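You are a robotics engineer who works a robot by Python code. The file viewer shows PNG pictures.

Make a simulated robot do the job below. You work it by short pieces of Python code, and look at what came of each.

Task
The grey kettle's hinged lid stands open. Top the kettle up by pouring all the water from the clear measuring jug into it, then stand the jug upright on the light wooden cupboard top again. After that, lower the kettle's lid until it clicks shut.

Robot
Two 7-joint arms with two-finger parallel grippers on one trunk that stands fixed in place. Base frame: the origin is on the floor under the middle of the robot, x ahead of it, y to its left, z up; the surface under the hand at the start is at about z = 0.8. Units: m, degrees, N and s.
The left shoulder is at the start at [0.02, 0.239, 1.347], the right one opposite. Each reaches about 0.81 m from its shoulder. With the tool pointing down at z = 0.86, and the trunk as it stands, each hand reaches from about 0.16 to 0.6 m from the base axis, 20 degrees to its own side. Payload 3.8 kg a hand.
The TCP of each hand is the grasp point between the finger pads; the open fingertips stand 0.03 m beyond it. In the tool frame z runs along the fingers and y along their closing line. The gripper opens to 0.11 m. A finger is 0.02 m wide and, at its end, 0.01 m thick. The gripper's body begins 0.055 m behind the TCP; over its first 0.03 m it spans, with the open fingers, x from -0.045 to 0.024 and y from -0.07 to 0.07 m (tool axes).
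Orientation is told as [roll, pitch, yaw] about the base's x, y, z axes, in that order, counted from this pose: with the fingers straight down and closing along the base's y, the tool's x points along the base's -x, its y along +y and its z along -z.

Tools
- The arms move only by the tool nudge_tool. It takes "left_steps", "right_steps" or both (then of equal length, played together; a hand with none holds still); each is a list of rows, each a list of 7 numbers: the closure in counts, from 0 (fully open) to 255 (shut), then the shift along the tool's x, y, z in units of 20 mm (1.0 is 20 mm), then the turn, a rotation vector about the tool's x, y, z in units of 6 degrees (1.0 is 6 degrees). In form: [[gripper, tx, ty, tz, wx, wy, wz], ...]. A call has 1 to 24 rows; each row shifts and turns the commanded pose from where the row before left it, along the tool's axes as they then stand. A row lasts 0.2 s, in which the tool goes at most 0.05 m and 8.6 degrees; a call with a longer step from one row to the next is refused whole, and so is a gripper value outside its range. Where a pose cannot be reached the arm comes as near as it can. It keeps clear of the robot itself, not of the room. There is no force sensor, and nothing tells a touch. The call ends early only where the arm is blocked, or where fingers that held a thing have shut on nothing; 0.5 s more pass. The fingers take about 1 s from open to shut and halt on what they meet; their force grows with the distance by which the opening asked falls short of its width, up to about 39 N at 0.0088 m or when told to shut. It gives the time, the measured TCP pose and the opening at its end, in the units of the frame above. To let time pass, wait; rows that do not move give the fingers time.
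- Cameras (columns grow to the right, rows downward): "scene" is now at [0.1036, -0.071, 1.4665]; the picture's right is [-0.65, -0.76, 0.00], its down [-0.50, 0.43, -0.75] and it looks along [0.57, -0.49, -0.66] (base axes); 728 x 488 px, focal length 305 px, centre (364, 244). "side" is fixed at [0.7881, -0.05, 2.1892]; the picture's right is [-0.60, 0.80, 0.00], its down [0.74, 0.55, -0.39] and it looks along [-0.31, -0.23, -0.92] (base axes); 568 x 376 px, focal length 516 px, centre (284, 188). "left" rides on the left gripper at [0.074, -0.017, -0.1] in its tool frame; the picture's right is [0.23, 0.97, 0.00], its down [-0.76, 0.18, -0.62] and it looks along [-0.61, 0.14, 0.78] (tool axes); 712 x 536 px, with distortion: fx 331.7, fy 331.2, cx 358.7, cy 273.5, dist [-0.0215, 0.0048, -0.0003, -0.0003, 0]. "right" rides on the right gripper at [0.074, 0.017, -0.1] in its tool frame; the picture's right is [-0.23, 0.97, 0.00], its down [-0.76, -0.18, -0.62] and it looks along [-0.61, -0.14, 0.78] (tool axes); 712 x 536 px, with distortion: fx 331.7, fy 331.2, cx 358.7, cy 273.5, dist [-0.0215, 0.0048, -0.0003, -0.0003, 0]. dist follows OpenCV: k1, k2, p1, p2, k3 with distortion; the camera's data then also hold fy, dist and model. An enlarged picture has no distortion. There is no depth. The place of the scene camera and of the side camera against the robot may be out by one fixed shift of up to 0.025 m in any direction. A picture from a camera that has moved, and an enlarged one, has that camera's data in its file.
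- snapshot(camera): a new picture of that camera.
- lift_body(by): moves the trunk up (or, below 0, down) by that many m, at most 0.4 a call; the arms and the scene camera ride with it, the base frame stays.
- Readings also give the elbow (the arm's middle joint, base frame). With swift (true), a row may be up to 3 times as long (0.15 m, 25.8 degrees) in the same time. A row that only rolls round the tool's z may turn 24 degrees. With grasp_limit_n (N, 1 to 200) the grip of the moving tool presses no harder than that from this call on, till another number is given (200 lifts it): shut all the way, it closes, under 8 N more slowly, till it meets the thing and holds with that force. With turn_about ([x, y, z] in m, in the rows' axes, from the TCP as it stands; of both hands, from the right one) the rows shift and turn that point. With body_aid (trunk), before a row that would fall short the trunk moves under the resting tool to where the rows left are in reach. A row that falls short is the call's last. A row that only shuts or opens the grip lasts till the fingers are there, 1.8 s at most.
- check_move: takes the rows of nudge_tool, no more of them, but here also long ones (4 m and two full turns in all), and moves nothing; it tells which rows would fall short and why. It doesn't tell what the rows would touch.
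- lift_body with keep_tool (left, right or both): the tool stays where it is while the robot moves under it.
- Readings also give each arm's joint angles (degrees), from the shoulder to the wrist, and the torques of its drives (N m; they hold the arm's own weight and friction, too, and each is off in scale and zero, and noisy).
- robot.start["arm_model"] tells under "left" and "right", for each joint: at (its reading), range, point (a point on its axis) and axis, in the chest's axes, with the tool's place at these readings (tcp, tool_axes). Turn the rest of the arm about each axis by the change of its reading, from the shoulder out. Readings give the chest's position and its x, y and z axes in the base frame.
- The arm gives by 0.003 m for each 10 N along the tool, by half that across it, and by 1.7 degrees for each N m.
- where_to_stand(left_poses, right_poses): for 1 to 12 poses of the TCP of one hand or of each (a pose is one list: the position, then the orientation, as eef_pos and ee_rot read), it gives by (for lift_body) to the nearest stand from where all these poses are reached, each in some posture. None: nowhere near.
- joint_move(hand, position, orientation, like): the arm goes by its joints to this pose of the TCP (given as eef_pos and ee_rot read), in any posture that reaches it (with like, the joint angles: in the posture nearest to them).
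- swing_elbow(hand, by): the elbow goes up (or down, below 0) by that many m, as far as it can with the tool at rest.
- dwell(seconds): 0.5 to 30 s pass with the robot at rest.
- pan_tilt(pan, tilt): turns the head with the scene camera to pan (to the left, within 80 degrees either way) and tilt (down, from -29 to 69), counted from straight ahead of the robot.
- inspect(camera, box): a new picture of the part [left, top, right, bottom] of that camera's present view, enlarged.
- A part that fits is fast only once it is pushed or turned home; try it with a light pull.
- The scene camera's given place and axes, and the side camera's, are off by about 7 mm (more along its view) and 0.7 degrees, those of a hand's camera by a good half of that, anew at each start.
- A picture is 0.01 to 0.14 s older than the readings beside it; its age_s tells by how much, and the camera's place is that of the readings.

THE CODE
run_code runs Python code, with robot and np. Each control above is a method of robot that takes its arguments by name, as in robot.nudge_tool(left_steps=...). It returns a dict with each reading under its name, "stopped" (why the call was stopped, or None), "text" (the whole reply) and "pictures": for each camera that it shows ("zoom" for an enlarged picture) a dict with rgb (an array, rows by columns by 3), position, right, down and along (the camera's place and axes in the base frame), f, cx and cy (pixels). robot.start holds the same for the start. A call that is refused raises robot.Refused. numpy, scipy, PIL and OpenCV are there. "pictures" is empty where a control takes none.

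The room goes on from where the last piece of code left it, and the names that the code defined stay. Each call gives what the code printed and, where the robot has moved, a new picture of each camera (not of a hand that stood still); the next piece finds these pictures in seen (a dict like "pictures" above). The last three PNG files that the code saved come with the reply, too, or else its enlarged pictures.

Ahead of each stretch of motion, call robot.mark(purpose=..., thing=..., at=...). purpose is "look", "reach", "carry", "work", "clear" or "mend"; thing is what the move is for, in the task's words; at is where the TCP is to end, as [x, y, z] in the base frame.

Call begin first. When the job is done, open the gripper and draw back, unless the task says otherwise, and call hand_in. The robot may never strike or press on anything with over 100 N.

Request:
begin()

```text
The code runs in /workdir/runs/start0.
time: 0.0
left_eef_pos: [0.3557, -0.0042, 1.3374]
left_ee_rot: [0.0, 0.0, 0.0]
left_width: 0.1097
left_joint angles: [105.0, 12.3, -74.7, 97.8, -72.4, 105.7, -90.1]
left_joint torques: [15.96, -0.4, 7.77, -1.63, 0.09, 0.18, 0.1]
left_elbow: [0.3293, 0.2815, 1.4368]
right_eef_pos: [0.3526, -0.4592, 1.3021]
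right_ee_rot: [0.0, -0.1, 0.0]
right_width: 0.1099
right_joint angles: [-5.7, 113.7, 13.1, 105.2, -65.5, 90.0, -160.8]
right_joint torques: [7.3, 12.43, 6.15, -2.81, 0.04, -0.02, 0.02]
right_elbow: [0.06, -0.5311, 1.4801]
trunk travel left (down, up): [-0.444, 0.126]
chest position: [0.0007, 0.0005, 1.3473]
chest axes: [[1.0, 0.0, 0.0], [0.0, 1.0, 0.0], [0.0, 0.0, 1.0]]
head pan, tilt: [-40.7, 41.4]
at 0 s; pictures: scene, right, left, side
```

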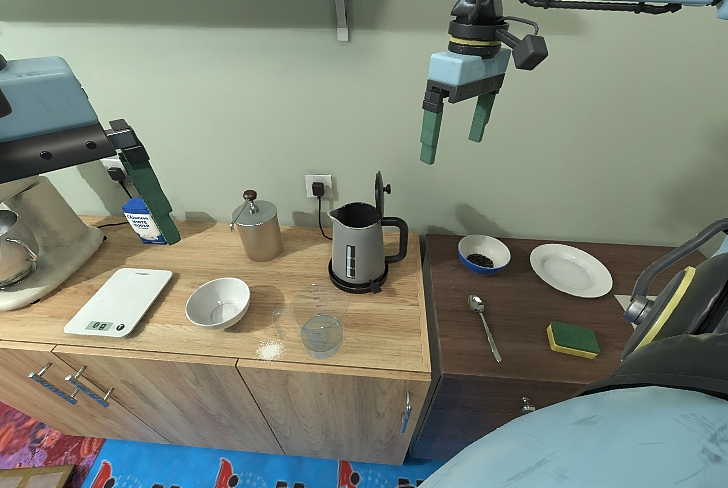

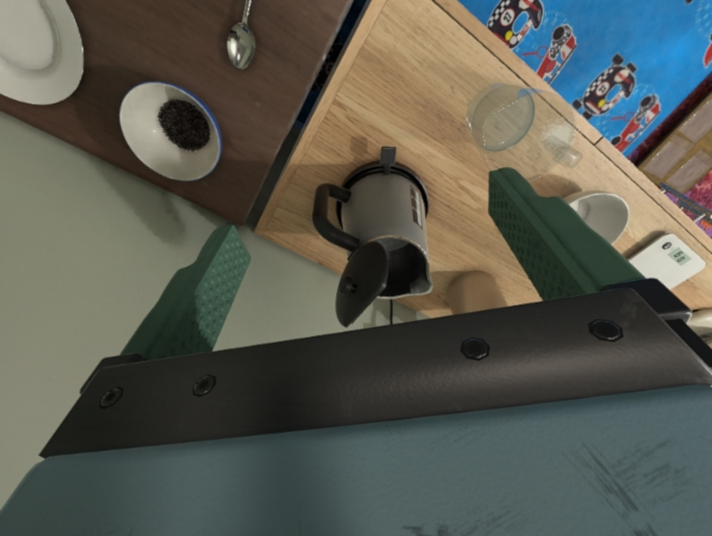

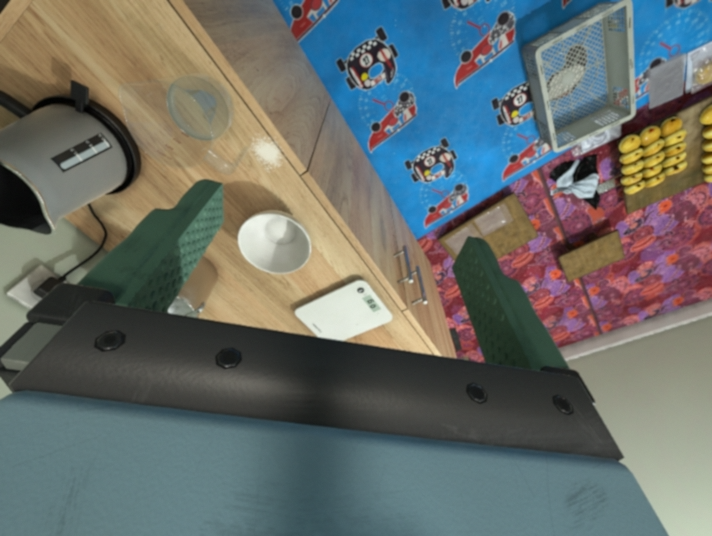

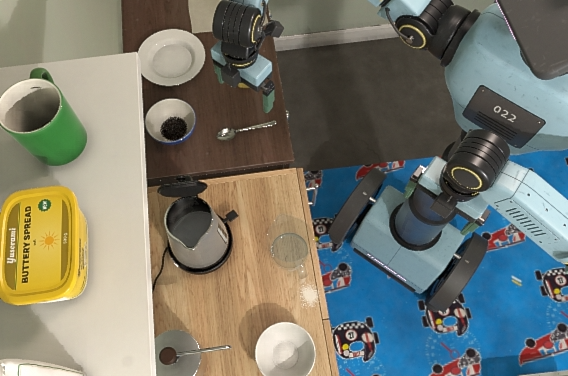

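```python
import json
from PIL import Image
print({k:v for k,v in robot.start.items() if k not in('pictures',)})
for k,p in robot.start['pictures'].items():
    print(k,{a:b for a,b in p.items() if a!='rgb'})
Z={}
def zoom(cam,box,name):
    r=robot.inspect(camera=cam,box=box)
    p=r['pictures']['zoom']; Z[name]=p
    Image.fromarray(p['rgb']).save(name+'.png')
    print(name,p['rgb'].shape,{a:b for a,b in p.items() if a!='rgb'})
    return p
zoom('scene',[250,265,370,375],'s_jug')
zoom('scene',[300,160,440,300],'s_ket')
zoom('side',[240,195,340,315],'d_jug')
```

```text
{'stopped': None, 'text': 'time: 0.0\nleft_eef_pos: [0.3557, -0.0042, 1.3374]\nleft_ee_rot: [0.0, 0.0, 0.0]\nleft_width: 0.1097\nleft_joint angles: [105.0, 12.3, -74.7, 97.8, -72.4, 105.7, -90.1]\nleft_joint torques: [15.96, -0.4, 7.77, -1.63, 0.09, 0.18, 0.1]\nleft_elbow: [0.3293, 0.2815, 1.4368]\nright_eef_pos: [0.3526, -0.4592, 1.3021]\nright_ee_rot: [0.0, -0.1, 0.0]\nright_width: 0.1099\nright_joint angles: [-5.7, 113.7, 13.1, 105.2, -65.5, 90.0, -160.8]\nright_joint torques: [7.3, 12.43, 6.15, -2.81, 0.04, -0.02, 0.02]\nright_elbow: [0.06, -0.5311, 1.4801]\ntrunk travel left (down, up): [-0.444, 0.126]\nchest position: [0.0007, 0.0005, 1.3473]\nchest axes: [[1.0, 0.0, 0.0], [0.0, 1.0, 0.0], [0.0, 0.0, 1.0]]\nhead pan, tilt: [-40.7, 41.4]', 'time': 0.0, 'left_eef_pos': [0.3557, -0.0042, 1.3374], 'left_ee_rot': [0.0, 0.0, 0.0], 'left_width': 0.1097, 'left_joint angles': [105.0, 12.3, -74.7, 97.8, -72.4, 105.7, -90.1], 'left_joint torques': [15.96, -0.4, 7.77, -1.63, 0.09, 0.18, 0.1], 'left_elbow': [0.3293, 0.2815, 1.4368], 'right_eef_pos': [0.3526, -0.4592, 1.3021], 'right_ee_rot': [0.0, -0.1, 0.0], 'right_width': 0.1099, 'right_joint angles': [-5.7, 113.7, 13.1, 105.2, -65.5, 90.0, -160.8], 'right_joint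 torques': [7.3, 12.43, 6.15, -2.81, 0.04, -0.02, 0.02], 'right_elbow': [0.06, -0.5311, 1.4801], 'trunk travel left (down, up)': [-0.444, 0.126], 'chest position': [0.0007, 0.0005, 1.3473], 'chest axes': [[1.0, 0.0, 0.0], [0.0, 1.0, 0.0], [0.0, 0.0, 1.0]], 'head pan, tilt': [-40.7, 41.4], 'arm_model': {'left': {'at': [104.95, 12.34, -74.69, 97.81, -72.36, 105.73, -90.09], 'range': [[-66.0, 170.0], [-23.0, 147.0], [-147.0, 147.0], [2.0, 144.0], [-164.0, 164.0], [-115.0, 115.0], [-172.0, 172.0]], 'point': [[0.02, 0.1698, 0.0], [0.02, 0.2388, 0.0], [0.1113, 0.2595, 0.0244], [0.3282, 0.2798, 0.0904], [0.3565, 0.1906, 0.1248], [0.3568, -0.0041, 0.1797], [0.3568, -0.0041, 0.1247]], 'axis': [[0.0, -1.0, 0.0], [-0.258, 0.0, 0.9661], [-0.9438, -0.2137, -0.252], [0.3034, -0.2579, -0.9173], [-0.0016, 0.9625, -0.2711], [1.0, 0.0016, -0.0001], [0.0001, 0.0, 1.0]], 'slides': [False, False, False, False, False, False, False], 'tcp': [0.3568, -0.0042, -0.0103], 'tool_axes': [[-1.0, 0.0, 0.0001], [0.0, 1.0, 0.0], [-0.0001, 0.0, -1.0]]}, 'right': {'at': [-5.66, 113.74, 13.05, 105.25, -65.46, 90.02, -160.82], 'range': [[-66.0, 170.0], [-23.0, 147.0], [-147.0, 147.0], [2.0, 144.0], [-164.0, 164.0], [-115.0, 115.0], [-172.0, 172.0]], 'point': [[0.02, -0.1698, 0.0], [0.02, -0.2388, 0.0], [0.0238, -0.3273, 0.0387], [0.0621, -0.5312, 0.1324], [0.1609, -0.5254, 0.1447], [0.352, -0.4589, 0.1448], [0.352, -0.4589, 0.0898]], 'axis': [[0.0, -1.0, 0.0], [-0.9951, 0.0, 0.0987], [0.0397, -0.9154, 0.4006], [-0.1367, 0.3921, 0.9097], [0.9445, 0.3285, 0.0003], [-0.3285, 0.9445, 0.0], [0.0001, 0.0, -1.0]], 'slides': [False, False, False, False, False, False, False], 'tcp': [0.352, -0.4589, -0.0452], 'tool_axes': [[-1.0, 0.0001, -0.0001], [0.0001, 1.0, 0.0], [0.0001, 0.0, -1.0]]}}}
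scene {'position': array([ 0.1036, -0.071 ,  1.4665]), 'right': array([-0.6521, -0.7582,  0.    ]), 'down': array([-0.5014,  0.4312, -0.7501]), 'along': array([ 0.5687, -0.4891, -0.6613]), 'f': 304.9, 'cx': 364.0, 'cy': 244.0, 'age_s': 0.122}
right {'position': array([ 0.2785, -0.4432,  1.4014]), 'right': array([0.227 , 0.9739, 0.001 ]), 'down': array([ 0.7609, -0.178 ,  0.624 ]), 'along': array([ 0.6078, -0.1408, -0.7815]), 'f': 331.7, 'cx': 358.7, 'cy': 273.5, 'fy': 331.2, 'dist': array([-0.0215,  0.0048, -0.0003, -0.0003,  0.    ]), 'model': 'radial', 'age_s': 0.089}
left {'position': array([ 0.283 , -0.0227,  1.4372]), 'right': array([-0.2275,  0.9737,  0.0011]), 'down': array([0.7618, 0.1773, 0.6231]), 'along': array([ 0.6065,  0.1426, -0.7822]), 'f': 331.7, 'cx': 358.7, 'cy': 273.5, 'fy': 331.2, 'dist': array([-0.0215,  0.0048, -0.0003, -0.0003,  0.    ]), 'model': 'radial', 'age_s': 0.118}
side {'position': array([ 0.7881, -0.05  ,  2.1892]), 'right': array([-0.6,  0.8,  0. ]), 'down': array([ 0.7381,  0.5535, -0.3857]), 'along': array([-0.3086, -0.2314, -0.9226]), 'f': 516.5, 'cx': 284.0, 'cy': 188.0, 'age_s': 0.107}
s_jug (488, 728, 3) {'position': array([ 0.1036, -0.071 ,  1.4665]), 'right': array([-0.6521, -0.7582,  0.    ]), 'down': array([-0.5014,  0.4312, -0.7501]), 'along': array([ 0.5687, -0.4891, -0.6613]), 'f': 1352.8, 'cx': 603.6, 'cy': -93.2, 'age_s': 0.122}
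s_ket (488, 728, 3) {'position': array([ 0.1036, -0.071 ,  1.4665]), 'right': array([-0.6521, -0.7582,  0.    ]), 'down': array([-0.5014,  0.4312, -0.7501]), 'along': array([ 0.5687, -0.4891, -0.6613]), 'f': 1062.9, 'cx': 343.1, 'cy': 292.8, 'age_s': 0.122}
d_jug (376, 568, 3) {'position': array([ 0.7881, -0.05  ,  2.1892]), 'right': array([-0.6,  0.8,  0. ]), 'down': array([ 0.7381,  0.5535, -0.3857]), 'along': array([-0.3086, -0.2314, -0.9226]), 'f': 1618.4, 'cx': 265.2, 'cy': -21.9, 'age_s': 0.107}
at 0 s; pictures: s_jug.png, s_ket.png, d_jug.png
```

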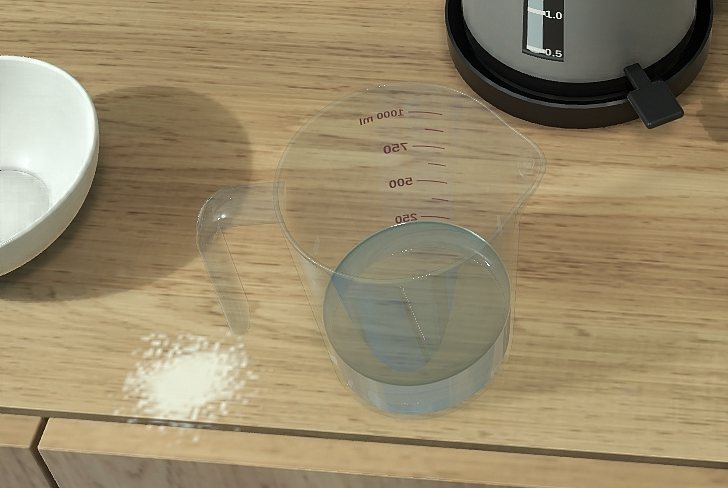

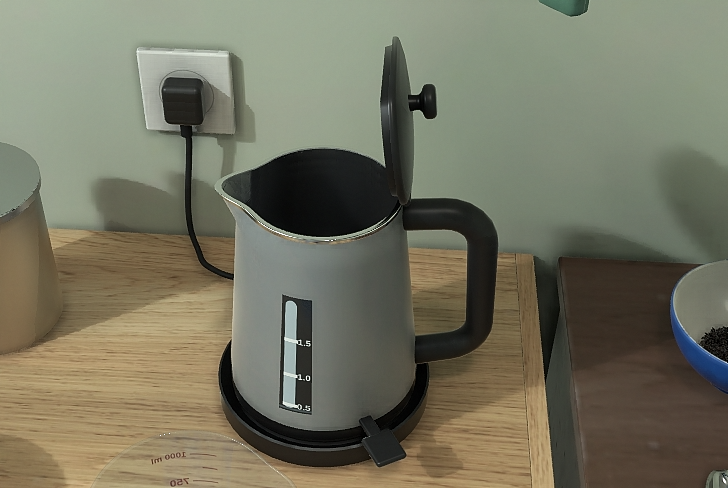

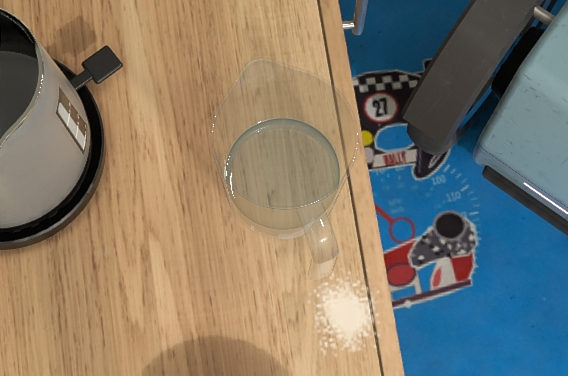

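```python
zoom('side',[140,165,260,285],'d_ket')
zoom('left',[105,50,290,200],'l_jug')
zoom('right',[450,70,610,210],'r_jug')
```

```text
d_ket (376, 568, 3) {'position': array([ 0.7881, -0.05  ,  2.1892]), 'right': array([-0.6,  0.8,  0. ]), 'down': array([ 0.7381,  0.5535, -0.3857]), 'along': array([-0.3086, -0.2314, -0.9226]), 'f': 1618.4, 'cx': 547.2, 'cy': 72.1, 'age_s': 0.107}
l_jug (539, 712, 3) {'position': array([ 0.283 , -0.0227,  1.4372]), 'right': array([-0.2275,  0.9737,  0.0011]), 'down': array([0.7618, 0.1773, 0.6231]), 'along': array([ 0.6065,  0.1426, -0.7822]), 'f': 1161.6, 'cx': 927.9, 'cy': 796.8, 'age_s': 0.118}
r_jug (539, 712, 3) {'position': array([ 0.2785, -0.4432,  1.4014]), 'right': array([0.227 , 0.9739, 0.001 ]), 'down': array([ 0.7609, -0.178 ,  0.624 ]), 'along': array([ 0.6078, -0.1408, -0.7815]), 'f': 1246.2, 'cx': -296.3, 'cy': 778.3, 'age_s': 0.089}
at 0 s; pictures: d_ket.png, l_jug.png, r_jug.png
```

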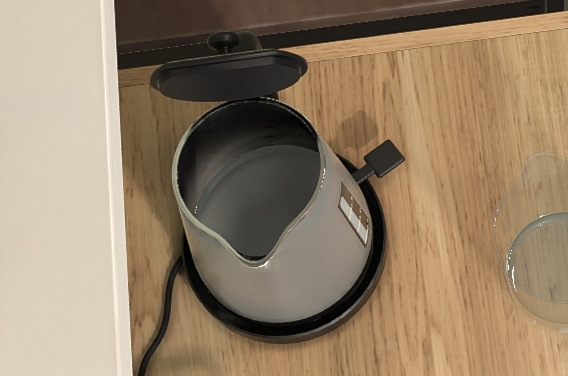

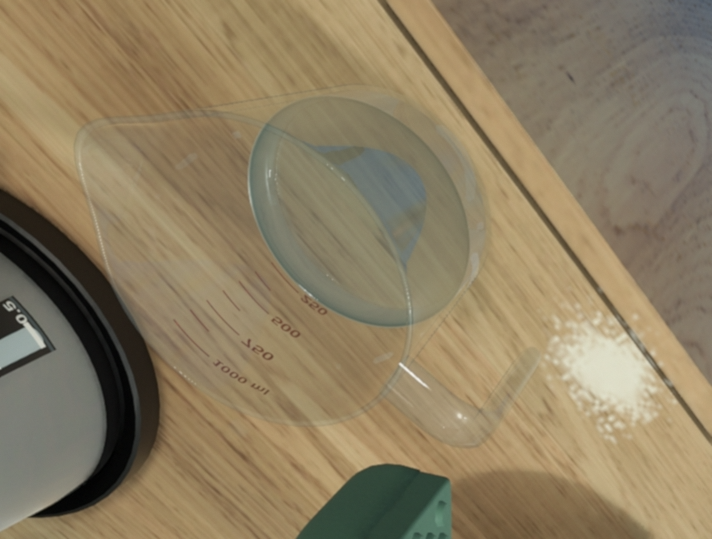

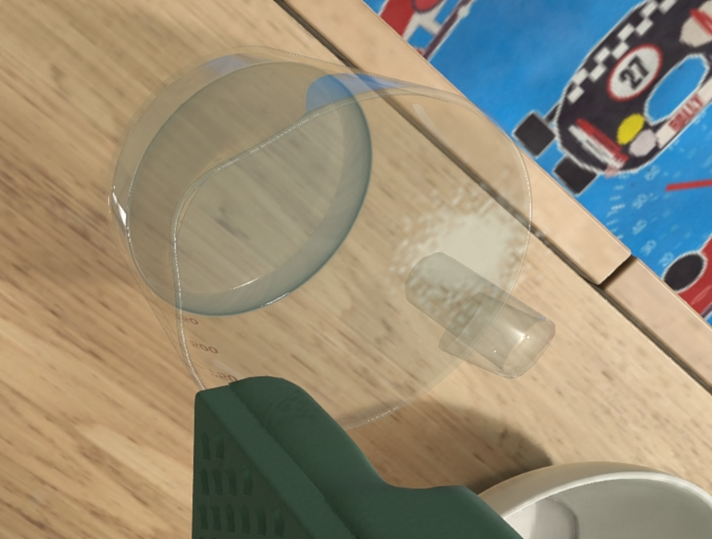

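```python
zoom('right',[280,135,480,335],'r_ket')
zoom('left',[0,70,200,250],'l_ket')
zoom('side',[255,205,330,290],'d_jug2')
```

```text
r_ket (539, 712, 3) {'position': array([ 0.2785, -0.4432,  1.4014]), 'right': array([0.227 , 0.9739, 0.001 ]), 'down': array([ 0.7609, -0.178 ,  0.624 ]), 'along': array([ 0.6078, -0.1408, -0.7815]), 'f': 887.4, 'cx': 298.3, 'cy': 373.3, 'age_s': 0.089}
l_ket (539, 712, 3) {'position': array([ 0.283 , -0.0227,  1.4372]), 'right': array([-0.2275,  0.9737,  0.0011]), 'down': array([0.7618, 0.1773, 0.6231]), 'along': array([ 0.6065,  0.1426, -0.7822]), 'f': 969.4, 'cx': 1084.3, 'cy': 607.8, 'age_s': 0.118}
d_jug2 (376, 568, 3) {'position': array([ 0.7881, -0.05  ,  2.1892]), 'right': array([-0.6,  0.8,  0. ]), 'down': array([ 0.7381,  0.5535, -0.3857]), 'along': array([-0.3086, -0.2314, -0.9226]), 'f': 2284.9, 'cx': 246.4, 'cy': -75.2, 'age_s': 0.107}
at 0 s; pictures: r_ket.png, l_ket.png, d_jug2.png
```

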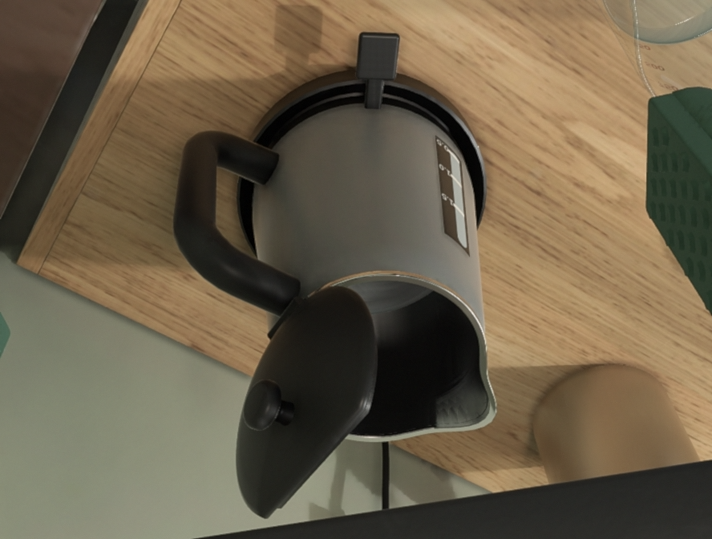

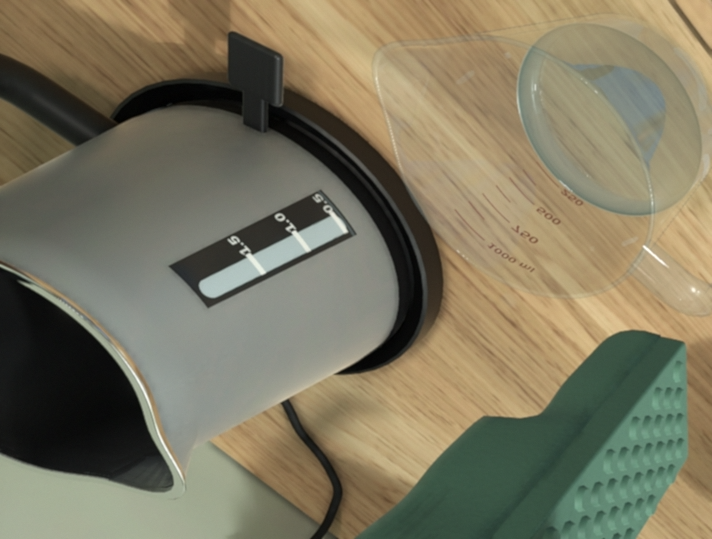

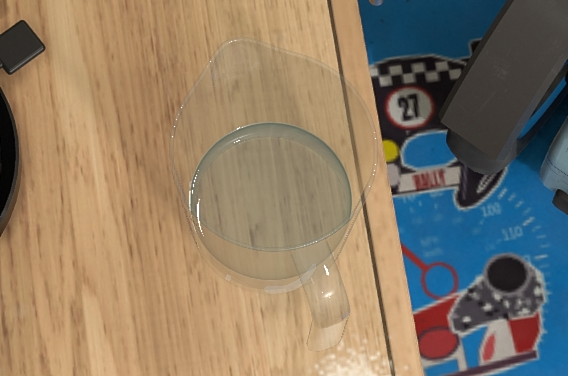

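```python
def ray(p,u,v):
    if 'dist' in p and p.get('dist') is not None:
        import cv2
        K=np.array([[p['f'],0,p['cx']],[0,p.get('fy',p['f']),p['cy']],[0,0,1]])
        x,y=cv2.undistortPoints(np.array([[[u,v]]],float),K,np.array(p['dist'],float))[0,0]
    else:
        x,y=(u-p['cx'])/p['f'],(v-p['cy'])/p['f']
    d=np.array(p['along'])+x*np.array(p['right'])+y*np.array(p['down'])
    return np.array(p['position'],float),d/np.linalg.norm(d)
def proj(p,X):
    X=np.atleast_2d(X)-p['position']
    z=X@p['along']; x=X@p['right']/z; y=X@p['down']/z
    if p.get('dist') is not None:
        k1,k2,p1,p2,k3=p['dist']; r2=x*x+y*y; g=1+k1*r2+k2*r2*r2
        x,y=x*g+2*p1*x*y+p2*(r2+2*x*x), y*g+p1*(r2+2*y*y)+2*p2*x*y
    return np.c_[p['cx']+p['f']*x,p['cy']+p.get('fy',p['f'])*y]
def tri(obs,ZZ=None):
    ZZ=ZZ or Z
    A=np.zeros((3,3));b=np.zeros(3);R=[]
    for n,(u,v) in obs.items():
        o,d=ray(ZZ[n],u,v);M=np.eye(3)-np.outer(d,d);A+=M;b+=M@o;R.append((n,o,d))
    X=np.linalg.solve(A,b)
    return X,{n:np.round(1000*((X-o)-((X-o)@d)*d),1).tolist() for n,o,d in R}
def onz(p,u,v,z):
    o,d=ray(p,u,v);return o+d*(z-o[2])/d[2]
F={'switch':{'s_ket':(384,448),'d_ket':(383,158),'r_ket':(379,55),'l_ket':(255,68)},
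'kspout':{'s_ket':(216,186),'d_ket':(257,266),'r_ket':(494,420),'l_ket':(182,495)},
'jspout':{'s_jug':(547,163),'d_jug2':(236,40),'l_jug':(80,128),'r_jug':(185,190)},
'sugar':{'s_jug':(187,381),'d_jug':(345,315),'l_jug':(603,371),'r_jug':(465,250)},
'g05':{'s_ket':(290,406),'l_ket':(338,221),'r_ket':(452,156)},
'g15':{'s_ket':(290,341),'l_ket':(255,262),'r_ket':(458,211)},
'htip':{'s_jug':(238,334),'l_jug':(540,350),'r_jug':(420,262)},
'knob':{'s_ket':(433,101),'d_ket':(222,38),'r_ket':(260,404)},
}
np.set_printoptions(precision=4,suppress=True,linewidth=150)
for k,o in F.items(): print(k,*tri(o))
```

```text
switch [ 0.4852 -0.4448  0.8356] {'s_ket': [-2.9, -1.6, -0.8], 'd_ket': [-4.1, 11.0, -2.4], 'r_ket': [5.9, -8.1, 2.0], 'l_ket': [1.1, -1.2, 1.2]}
kspout [ 0.6488 -0.4167  1.0086] {'s_ket': [0.1, -0.3, 0.3], 'd_ket': [-2.4, 8.5, -2.4], 'r_ket': [2.5, -7.6, 1.6], 'l_ket': [-0.1, -0.7, 0.5]}
jspout [ 0.4277 -0.3147  0.9444] {'s_jug': [-1.0, 0.2, -0.7], 'd_jug2': [-5.5, 8.9, -0.4], 'l_jug': [0.2, -2.0, 1.2], 'r_jug': [6.4, -7.1, -0.1]}
sugar [ 0.5275 -0.1468  0.8045] {'s_jug': [-1.0, -1.1, -0.5], 'd_jug': [-5.8, 9.2, 0.4], 'l_jug': [-0.3, -2.2, 0.3], 'r_jug': [7.0, -5.9, -0.1]}
g05 [ 0.5483 -0.4013  0.8614] {'s_ket': [-1.6, -0.0, -1.2], 'l_ket': [-1.1, -0.5, -0.2], 'r_ket': [2.8, 0.5, 1.4]}
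g15 [ 0.5523 -0.407   0.9247] {'s_ket': [-1.4, -0.2, -1.0], 'l_ket': [-0.5, -0.2, -0.1], 'r_ket': [1.9, 0.4, 1.1]}
htip [ 0.5126 -0.1731  0.8344] {'s_jug': [-2.5, 1.8, -1.9], 'l_jug': [-0.2, -2.4, 0.5], 'r_jug': [2.8, 0.7, 1.4]}
knob [ 0.5418 -0.5293  1.085 ] {'s_ket': [-0.1, -0.3, 0.2], 'd_ket': [-1.1, 7.0, -2.9], 'r_ket': [1.2, -6.7, 2.7]}
at 0 s; pictures: none, as the robot has not moved
```

```python
zoom('scene',[390,70,520,180],'s_rh')
zoom('side',[200,40,300,150],'d_rh')
zoom('scene',[410,220,610,380],'s_dark')
```

```text
s_rh (488, 728, 3) {'position': array([ 0.1036, -0.071 ,  1.4665]), 'right': array([-0.6521, -0.7582,  0.    ]), 'down': array([-0.5014,  0.4312, -0.7501]), 'along': array([ 0.5687, -0.4891, -0.6613]), 'f': 1352.8, 'cx': -39.7, 'cy': 771.9, 'age_s': 0.122}
d_rh (376, 568, 3) {'position': array([ 0.7881, -0.05  ,  2.1892]), 'right': array([-0.6,  0.8,  0. ]), 'down': array([ 0.7381,  0.5535, -0.3857]), 'along': array([-0.3086, -0.2314, -0.9226]), 'f': 1765.6, 'cx': 400.2, 'cy': 505.9, 'age_s': 0.107}
s_dark (488, 728, 3) {'position': array([ 0.1036, -0.071 ,  1.4665]), 'right': array([-0.6521, -0.7582,  0.    ]), 'down': array([-0.5014,  0.4312, -0.7501]), 'along': array([ 0.5687, -0.4891, -0.6613]), 'f': 930.0, 'cx': -81.3, 'cy': 73.2, 'age_s': 0.122}
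at 0 s; pictures: s_rh.png, d_rh.png, s_dark.png
```

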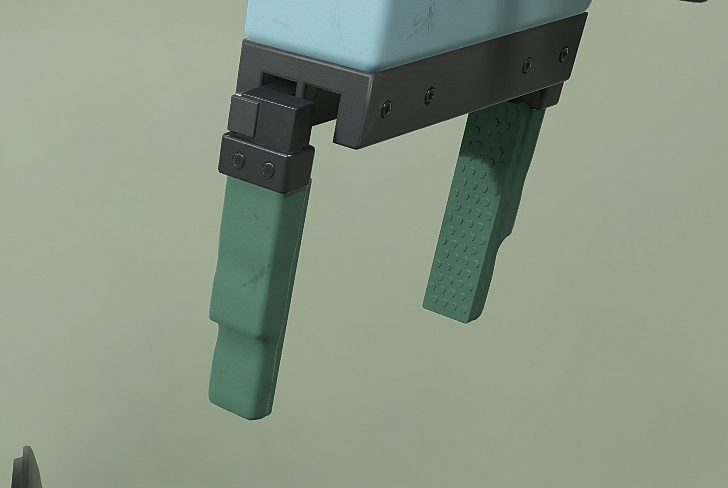

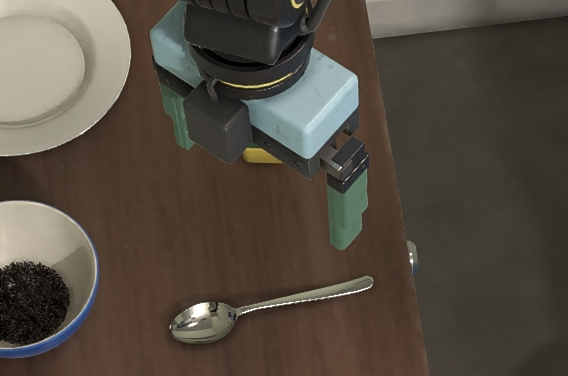

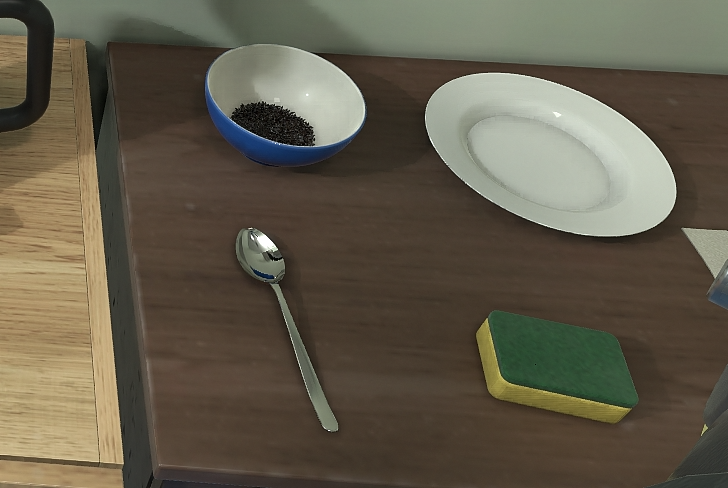

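```python
zoom('right',[110,0,370,240],'r_dark')
zoom('left',[230,190,440,350],'l_scale')
zoom('scene',[20,255,260,415],'s_scale')
```

```text
r_dark (539, 712, 3) {'position': array([ 0.2785, -0.4432,  1.4014]), 'right': array([0.227 , 0.9739, 0.001 ]), 'down': array([ 0.7609, -0.178 ,  0.624 ]), 'along': array([ 0.6078, -0.1408, -0.7815]), 'f': 728.1, 'cx': 621.3, 'cy': 612.5, 'age_s': 0.089}
l_scale (539, 712, 3) {'position': array([ 0.283 , -0.0227,  1.4372]), 'right': array([-0.2275,  0.9737,  0.0011]), 'down': array([0.7618, 0.1773, 0.6231]), 'along': array([ 0.6065,  0.1426, -0.7822]), 'f': 1110.9, 'cx': 435.7, 'cy': 280.9, 'age_s': 0.118}
s_scale (488, 728, 3) {'position': array([ 0.1036, -0.071 ,  1.4665]), 'right': array([-0.6521, -0.7582,  0.    ]), 'down': array([-0.5014,  0.4312, -0.7501]), 'along': array([ 0.5687, -0.4891, -0.6613]), 'f': 925.0, 'cx': 1043.5, 'cy': -32.0, 'age_s': 0.122}
at 0 s; pictures: r_dark.png, l_scale.png, s_scale.png
```

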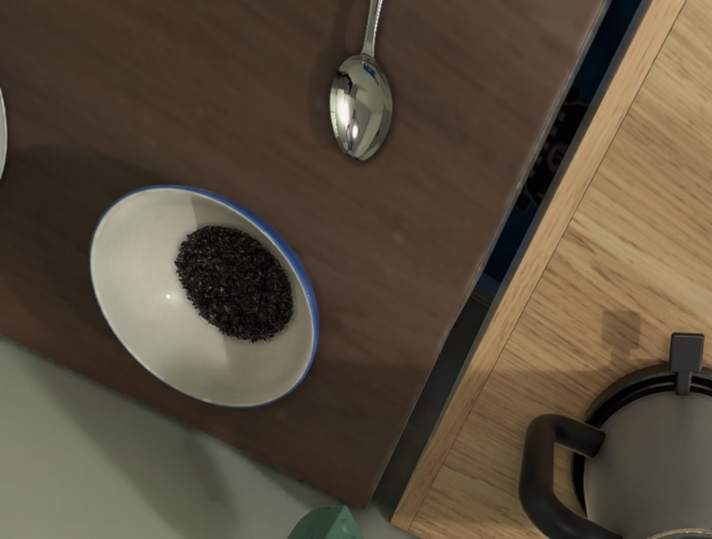

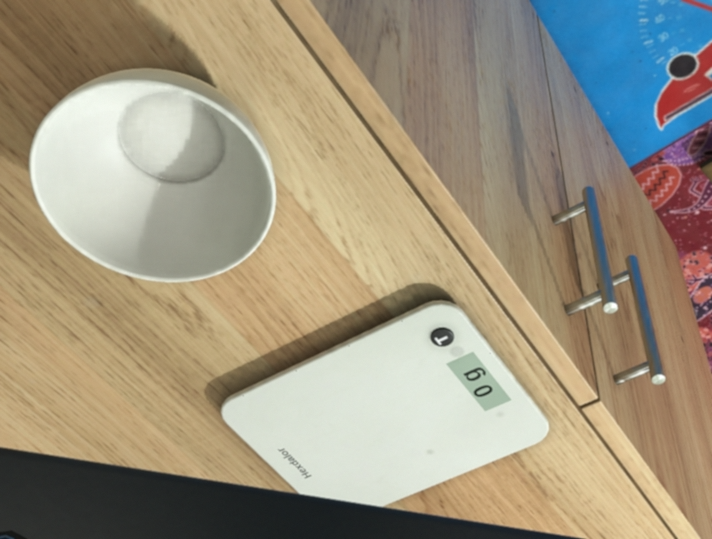

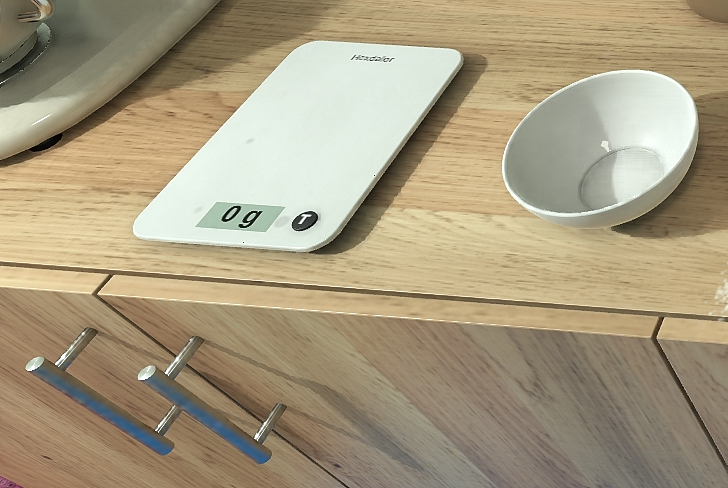

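```python
from scipy.optimize import least_squares
from scipy.spatial.transform import Rotation as Rot
F.update({'T':{'l_scale':(442,337),'s_scale':(305,220)},
'h1':{'l_scale':(611,308),'s_scale':(147,372)},'h2':{'l_scale':(658,379),'s_scale':(35,364)},
'hex':{'l_scale':(295,463),'s_scale':(372,58)},
'sptip':{'s_dark':(246,228),'r_dark':(360,161),'d_rh':(170,328)},
'spend':{'s_dark':(333,431),'d_rh':(373,282)},
'cbr':{'s_dark':(85,40),'r_dark':(391,522)},'dbl':{'s_dark':(108,42),'r_dark':(366,508)},
't1000':{'s_jug':(392,114),'l_jug':(231,371)},'t750':{'s_jug':(396,148),'l_jug':(257,348)},'t500':{'s_jug':(401,183),'l_jug':(286,328)}})
known=[('s_rh',(445,315),[0.3526,-0.4592-0.055,1.2721]),('s_rh',(270,414),[0.3426,-0.4042,1.2721]),('d_rh',(343,249),[0.3616,-0.3952,1.2721])]
cams='sdlr'
def adj(p,c):
    q=dict(p);R=Rot.from_rotvec(c[3:]).as_matrix()
    q['position']=np.array(p['position'])+c[:3]
    for a in('right','down','along'):q[a]=R@p[a]
    return q
names=list(F)
X0=np.array([tri(F[n])[0] for n in names])
sig={'sugar':5,'htip':5,'knob':4,'jspout':4,'kspout':3}
def res(x):
    C=x[:24].reshape(4,6);X=x[24:].reshape(-1,3);r=[]
    P={n:adj(p,C[cams.index(n[0])]) for n,p in Z.items()}
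    for n,Xi in zip(names,X):
        for c,uv in F[n].items(): r+=list((proj(P[c],Xi)[0]-uv)/sig.get(n,1.5))
    for c,uv,Xi in known: r+=list((proj(P[c],np.array(Xi))[0]-uv)/4)
    for i,(s,a) in enumerate([(.012,.6),(.012,.6),(.0025,.35),(.0025,.35)]):
        r+=list(C[i,:3]/s)+list(C[i,3:]/np.radians(a))
    return np.array(r)
s=least_squares(res,np.r_[np.zeros(24),X0.ravel()])
C=s.x[:24].reshape(4,6);print(s.cost);print(np.c_[C[:,:3]*1000,np.degrees(C[:,3:])])
PT=dict(zip(names,s.x[24:].reshape(-1,3)))
ZA={n:adj(p,C[cams.index(n[0])]) for n,p in Z.items()}
for n in names: print(n,*tri(F[n],ZA))
```

```text
10.578600698140892
[[ 0.5141  8.1332  6.9799 -0.3144  0.3743 -0.1747]
 [-5.6354 -2.7    -5.854   0.6681  0.2418 -0.1096]
 [-0.1156 -0.2699  0.6324 -0.0809 -0.015   0.0801]
 [ 1.6432  0.2265  1.5451 -0.1437 -0.2975  0.1028]]
switch [ 0.481  -0.4374  0.846 ] {'s_ket': [-0.3, 0.2, -0.3], 'd_ket': [-0.0, -0.2, 0.1], 'r_ket': [0.6, 0.2, 0.2], 'l_ket': [-0.2, -0.2, 0.0]}
kspout [ 0.6421 -0.4095  1.0173] {'s_ket': [0.8, 0.5, 0.5], 'd_ket': [0.4, -0.5, 0.1], 'r_ket': [-0.7, 0.4, -0.6], 'l_ket': [-0.5, -0.4, 0.0]}
jspout [ 0.4251 -0.3094  0.9508] {'s_jug': [0.0, 1.1, -0.5], 'd_jug2': [-0.5, -1.1, 0.4], 'l_jug': [-0.8, 0.0, -0.2], 'r_jug': [1.3, -0.1, 0.4]}
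sugar [ 0.5242 -0.1428  0.8105] {'s_jug': [0.2, -0.4, 0.1], 'd_jug': [0.3, -1.6, 0.0], 'l_jug': [-1.3, 1.4, -0.8], 'r_jug': [0.9, 0.5, 0.6]}
g05 [ 0.5508 -0.4022  0.8613] {'s_ket': [-0.1, -0.4, 0.1], 'l_ket': [0.1, 0.3, -0.2], 'r_ket': [0.1, 0.1, 0.0]}
g15 [ 0.5545 -0.4076  0.9253] {'s_ket': [-0.3, -0.6, 0.1], 'l_ket': [0.7, 0.4, 0.1], 'r_ket': [-0.4, 0.2, -0.2]}
htip [ 0.5153 -0.1727  0.8324] {'s_jug': [-1.2, 0.1, -0.8], 'l_jug': [1.0, -0.5, 0.5], 'r_jug': [0.1, 0.4, 0.2]}
knob [ 0.5354 -0.5196  1.0948] {'s_ket': [0.6, 0.6, 0.0], 'd_ket': [-0.2, -1.1, 0.5], 'r_ket': [-0.5, 0.6, -0.5]}
T [0.8093 0.1053 0.8238] {'l_scale': [0.0, -0.0, -0.0], 's_scale': [-0.0, 0.0, 0.0]}
h1 [0.8062 0.2435 0.7563] {'l_scale': [0.1, -0.3, -0.1], 's_scale': [-0.1, 0.3, 0.1]}
h2 [0.8757 0.3105 0.7513] {'l_scale': [-0.0, 0.3, 0.1], 's_scale': [0.0, -0.3, -0.1]}
hex [0.9616 0.0204 0.8307] {'l_scale': [-0.0, 0.1, -0.0], 's_scale': [0.0, -0.1, 0.0]}
sptip [ 0.3098 -0.6334  0.8256] {'s_dark': [0.2, -0.5, 0.5], 'r_dark': [-0.6, -1.0, 0.3], 'd_rh': [0.4, 1.5, -0.8]}
spend [ 0.1586 -0.5289  0.8098] {'s_dark': [0.5, 0.8, -0.5], 'd_rh': [-0.5, -0.8, 0.5]}
cbr [ 0.5915 -0.741   0.8069] {'s_dark': [-0.3, -0.1, -0.1], 'r_dark': [0.3, 0.1, 0.1]}
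dbl [ 0.5713 -0.7568  0.8082] {'s_dark': [-0.4, -0.1, -0.1], 'r_dark': [0.4, 0.1, 0.1]}
t1000 [ 0.5204 -0.2824  0.922 ] {'s_jug': [-0.1, 0.3, -0.2], 'l_jug': [0.1, -0.3, 0.2]}
t750 [ 0.5167 -0.2803  0.8997] {'s_jug': [0.0, -0.0, 0.0], 'l_jug': [-0.0, 0.0, -0.0]}
t500 [ 0.5172 -0.2804  0.8689] {'s_jug': [0.0, -0.1, 0.0], 'l_jug': [-0.0, 0.1, -0.0]}
at 0 s; pictures: none, as the robot has not moved
```

```python
def fitcircle(obs,x0,ZZ=None,fixz=None):
    ZZ=ZZ or ZA
    def r(x):
        z=x[2] if fixz is None else fixz
        return [np.linalg.norm(onz(ZZ[n],u,v,z)[:2]-x[:2])-x[3] for n,L in obs.items() for u,v in L]
    s=least_squares(r,x0);return s.x,np.round(np.array(r(s.x))*1000,1)
jr={'s_jug':[(274,195),(290,140),(330,103),(385,84),(440,86),(283,232),(310,264),(350,280),(400,282),(450,268)],
'l_jug':[(410,300),(408,350),(385,400),(340,423),(300,425),(240,412),(180,375),(130,318),(385,220),(340,172)],
'r_jug':[(530,220),(520,150),(480,110),(420,90),(350,98),(500,310),(450,372),(390,413)],
'd_jug2':[(172,140),(185,200),(230,243),(280,250),(330,235),(370,185),(377,140),(350,85)]}
jw={'s_jug':[(323,310),(345,255),(420,222),(490,250),(510,295),(480,357),(410,385),(350,362)],
'l_jug':[(248,180),(265,125),(330,97),(410,130),(465,220),(460,290),(395,326),(320,305),(268,245)],
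'r_jug':[(130,225),(160,135),(280,62),(350,90),(372,160),(340,250),(240,315),(160,295)],
'd_jug2':[(190,200),(215,142),(270,123),(330,150),(351,205)]}
kr={'s_ket':[(300,150),(330,148),(370,157),(402,205),(380,227),(330,241),(290,237)],
'd_ket':[(172,180),(185,130),(215,105),(295,108),(320,140),(323,180)],
'r_ket':[(390,273),(440,285),(475,315),(340,280),(380,440)],'l_ket':[(20,268),(80,310),(130,360)]}
JR,e=fitcircle(jr,[.47,-.25,.95,.06]);print(JR,e)
JW,e=fitcircle(jw,[.47,-.25,.85,.05]);print(JW,e)
KR,e=fitcircle(kr,[.59,-.46,1.01,.06]);print(KR,e)
jb={'s_jug':[(350,390),(380,410),(420,416),(470,400),(505,355)],'l_jug':[(380,87),(440,115),(480,175),(488,230)],'r_jug':[(110,200),(130,125),(180,68),(240,46)],'d_jug2':[(215,272),(265,293),(310,282)]}
JB,e=fitcircle(jb,[.47,-.25,.81,.05]);print(JB,e)
import cv2
def circ(c,r,n=90):
    a=np.linspace(0,2*np.pi,n);return np.c_[c[0]+r*np.cos(a),c[1]+r*np.sin(a),np.full(n,c[2])]
def overlay(p,pts,name,scale=1.5):
    im=cv2.resize(p['rgb'],None,fx=scale,fy=scale,interpolation=cv2.INTER_CUBIC)
    cols=[(255,0,0),(0,255,0),(0,0,255),(255,0,255),(255,255,0),(0,255,255)]
    for i,P in enumerate(pts):
        for u,v in proj(p,P):
            if abs(u)<5000 and abs(v)<5000: cv2.circle(im,(int(round((u+.5)*scale-.5)),int(round((v+.5)*scale-.5))),1,cols[i%6],-1)
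    Image.fromarray(im).save(name+'.png')
zoom('scene',[262,295,302,350],'s_h')
zoom('left',[195,125,260,185],'l_h')
zoom('right',[535,125,595,180],'r_h')
for n in('s_h','l_h','r_h'):
    ZA[n]=adj(Z[n],C[cams.index(n[0])])
    a=Z[n]['rgb'].astype(float);a=np.clip((a-a.mean((0,1)))*2.2+135,0,255).astype('uint8');Image.fromarray(a).save(n+'.png')
```

```text
[ 0.4658 -0.252   0.9512  0.0585] [-0.9 -0.1  0.2 -0.2 -0.7 -0.1  1.1  0.7  0.3  0.3 -0.1  0.   1.9  1.4  0.7  1.3  1.2  0.5  1.6 -0.5 -0.7  0.  -0.7 -0.3  0.4 -0.6 -0.1  0.1 -1.3
 -1.5 -0.2 -1.5 -1.  -1.2  0.1 -0.1]
[ 0.4659 -0.2521  0.846   0.0489] [-0.6 -0.1 -0.9 -1.1  0.6  0.5  0.4 -1.7  0.  -0.5 -0.8 -0.4 -0.2  1.5  0.4  1.4 -0.3  0.   0.   0.6  0.1 -0.7  0.2  0.5  0.1 -1.1  0.8  0.5  0.3
  0.4]
[ 0.5869 -0.4663  1.0152  0.0581] [-0.7 -0.5 -0.5  0.9 -0.6 -1.  -1.  -0.8 -0.  -0.1  0.5  0.2  0.8 -0.8 -1.2 -1.2  0.5  2.2  1.9  0.3  1. ]
[ 0.4649 -0.2523  0.8143  0.0493] [-0.9 -1.  -0.8 -0.5 -1.6 -0.9  1.8  1.1  0.1 -0.2  0.6  1.5  0.5 -0.   0.3  0.1]
s_h (488, 728, 3) {'position': array([ 0.1036, -0.071 ,  1.4665]), 'right': array([-0.6521, -0.7582,  0.    ]), 'down': array([-0.5014,  0.4312, -0.7501]), 'along': array([ 0.5687, -0.4891, -0.6613]), 'f': 2705.6, 'cx': 1091.6, 'cy': -452.5, 'age_s': 0.122}
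l_h (539, 712, 3) {'position': array([ 0.283 , -0.0227,  1.4372]), 'right': array([-0.2275,  0.9737,  0.0011]), 'down': array([0.7618, 0.1773, 0.6231]), 'along': array([ 0.6065,  0.1426, -0.7822]), 'f': 2929.4, 'cx': 1521.3, 'cy': 1324.1, 'age_s': 0.118}
r_h (539, 712, 3) {'position': array([ 0.2785, -0.4432,  1.4014]), 'right': array([0.227 , 0.9739, 0.001 ]), 'down': array([ 0.7609, -0.178 ,  0.624 ]), 'along': array([ 0.6078, -0.1408, -0.7815]), 'f': 3168.1, 'cx': -1636.5, 'cy': 1439.1, 'age_s': 0.089}
at 0 s; pictures: s_h.png, l_h.png, r_h.png
```

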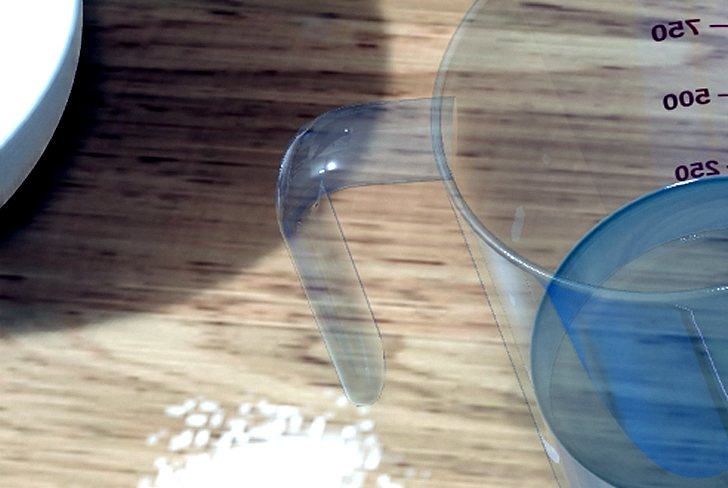

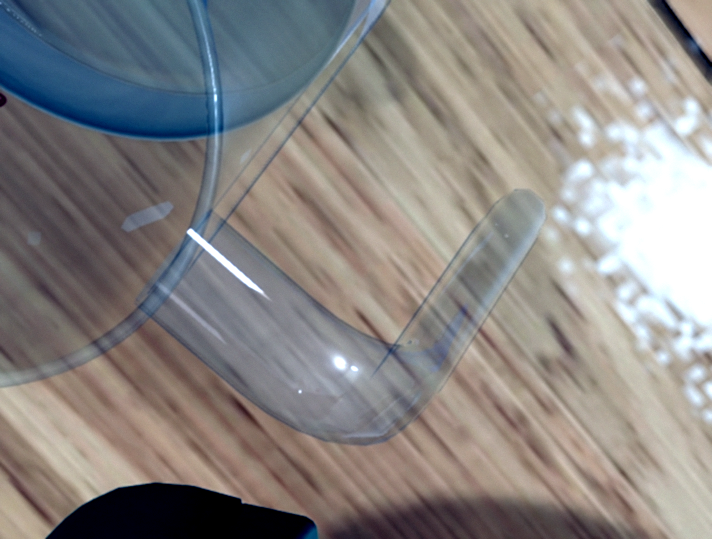

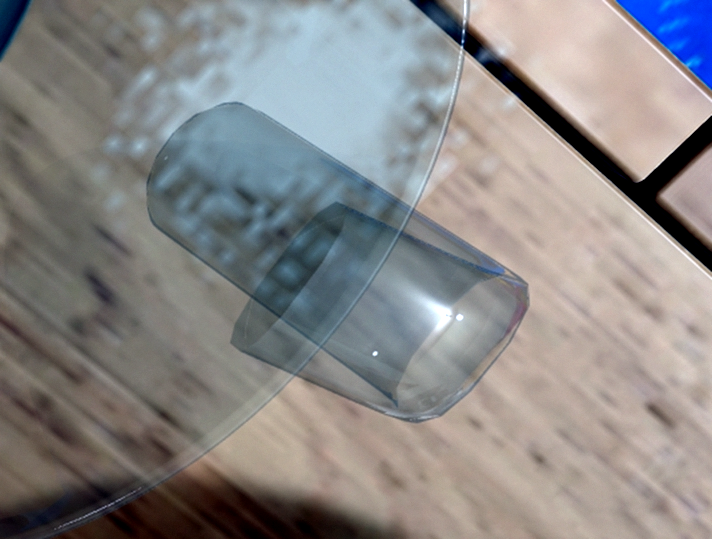

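```python
for o in [{'s_h':(453,138),'l_h':(175,255),'r_h':(287,272)},{'s_h':(367,375),'l_h':(520,215),'r_h':(195,160),'d_jug2':(326,338)},{'s_h':(300,180),'l_h':(375,400),'r_h':(465,350),'d_jug2':(330,300)}]:
    X,e=tri(o,ZA);d=X[:2]-JR[:2];print(X,e,np.linalg.norm(d),np.degrees(np.arctan2(d[1],d[0])))
# handle width
print(np.linalg.norm(onz(ZA['r_h'],342,203,.935)-onz(ZA['r_h'],232,342,.935)), np.linalg.norm(onz(ZA['r_h'],243,103,.836)-onz(ZA['r_h'],153,222,.836)), np.linalg.norm(onz(ZA['r_h'],527,282,.92)-onz(ZA['r_h'],405,418,.92)))
S0={k:adj(robot.start['pictures'][k],C[i]) for i,k in enumerate(['scene','side','left','right'])}
print('bowl',fitcircle({'s_scale':[(503,170),(560,90),(640,70),(697,115),(660,180),(570,214)],'l_scale':[(30,165),(80,88),(200,95),(275,195),(170,282),(70,245)]},[.66,-.12,.86,.07]))
print('canister knob',tri({'scene':(250,195),'side':(168,356)},S0), 'lid',tri({'scene':(254,213),'side':(177,355)},S0))
print('shelf edge dirs',[onz(S0['side'],u,v,z) for u,v in[(139,52),(155,370)] for z in (1.45,1.55,1.65)])
print('front edge',onz(S0['scene'],430,373,.808),onz(S0['scene'],55,345,.808),'back',onz(S0['scene'],418,234,.808),onz(S0['scene'],190,222,.808))
print(PT['kspout'][:2]-KR[:2],np.degrees(np.arctan2(*(PT['kspout'][:2]-KR[:2])[::-1])))
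zoom('scene',[360,165,410,230],'s_lid')
zoom('right',[325,230,405,335],'r_lid')
zoom('side',[152,168,218,212],'d_lid')
for n in('s_lid','r_lid','d_lid'):
    ZA[n]=adj(Z[n],C[cams.index(n[0])])
    a=Z[n]['rgb'].astype(float);a=np.clip(255*(a/255)**.55,0,255).astype('uint8');Image.fromarray(a).save(n+'.png')
```

```text
[ 0.4968 -0.2063  0.9384] {'s_h': [0.2, 0.3, 0.1], 'l_h': [-0.7, -0.2, -0.2], 'r_h': [0.5, -0.1, 0.2]} 0.055205300604189746 55.882132176332235
[ 0.5141 -0.1756  0.8453] {'s_h': [-0.2, 0.3, -0.2], 'l_h': [0.2, -2.1, 0.6], 'r_h': [-1.8, 1.4, -0.1], 'd_jug2': [1.7, 0.4, -0.4]} 0.09046464024511496 57.713746093134276
[ 0.5145 -0.176   0.935 ] {'s_h': [1.4, -1.9, 1.4], 'l_h': [-2.3, -1.6, -0.6], 'r_h': [-1.4, 1.1, -0.1], 'd_jug2': [2.4, 2.4, -0.8]} 0.09030749043888672 57.36105145644413
0.021836102510565957 0.02169037872718676 0.02322667289498291
bowl (array([ 0.6879, -0.1043,  0.8748,  0.0731]), array([ 0.1, -0.8, -0.6,  0.3, -0.7, -0.8, -0.4,  1.1, -0. ,  0.7,  0.6,  0.6]))
canister knob (array([ 0.8504, -0.2972,  1.0157]), {'scene': [0.2, 1.2, -0.2], 'side': [-0.2, -1.2, 0.2]}) lid (array([ 0.84  , -0.2922,  0.9636]), {'scene': [0.0, 0.2, -0.0], 'side': [-0.0, -0.2, 0.0]})
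shelf edge dirs [array([ 0.4816, -0.5775,  1.45  ]), array([ 0.5226, -0.5059,  1.55  ]), array([ 0.5636, -0.4344,  1.65  ]), array([ 0.8491, -0.2074,  1.45  ]), array([ 0.84  , -0.1863,  1.55  ]), array([ 0.8309, -0.1652,  1.65  ])]
front edge [ 0.2454 -0.3875  0.808 ] [0.8708 0.2368 0.808 ] back [ 0.589  -0.7348  0.808 ] [ 1.1601 -0.1647  0.808 ]
[0.0556 0.0567] 45.553384355961626
s_lid (488, 728, 3) {'position': array([ 0.1036, -0.071 ,  1.4665]), 'right': array([-0.6521, -0.7582,  0.    ]), 'down': array([-0.5014,  0.4312, -0.7501]), 'along': array([ 0.5687, -0.4891, -0.6613]), 'f': 2289.3, 'cx': 206.3, 'cy': 593.1, 'age_s': 0.122}
r_lid (539, 712, 3) {'position': array([ 0.2785, -0.4432,  1.4014]), 'right': array([0.227 , 0.9739, 0.001 ]), 'down': array([ 0.7609, -0.178 ,  0.624 ]), 'along': array([ 0.6078, -0.1408, -0.7815]), 'f': 1697.2, 'cx': 323.6, 'cy': 223.1, 'age_s': 0.089}
d_lid (376, 568, 3) {'position': array([ 0.7881, -0.05  ,  2.1892]), 'right': array([-0.6,  0.8,  0. ]), 'down': array([ 0.7381,  0.5535, -0.3857]), 'along': array([-0.3086, -0.2314, -0.9226]), 'f': 4413.9, 'cx': 1130.0, 'cy': 170.9, 'age_s': 0.107}
at 0 s; pictures: s_lid.png, r_lid.png, d_lid.png
```

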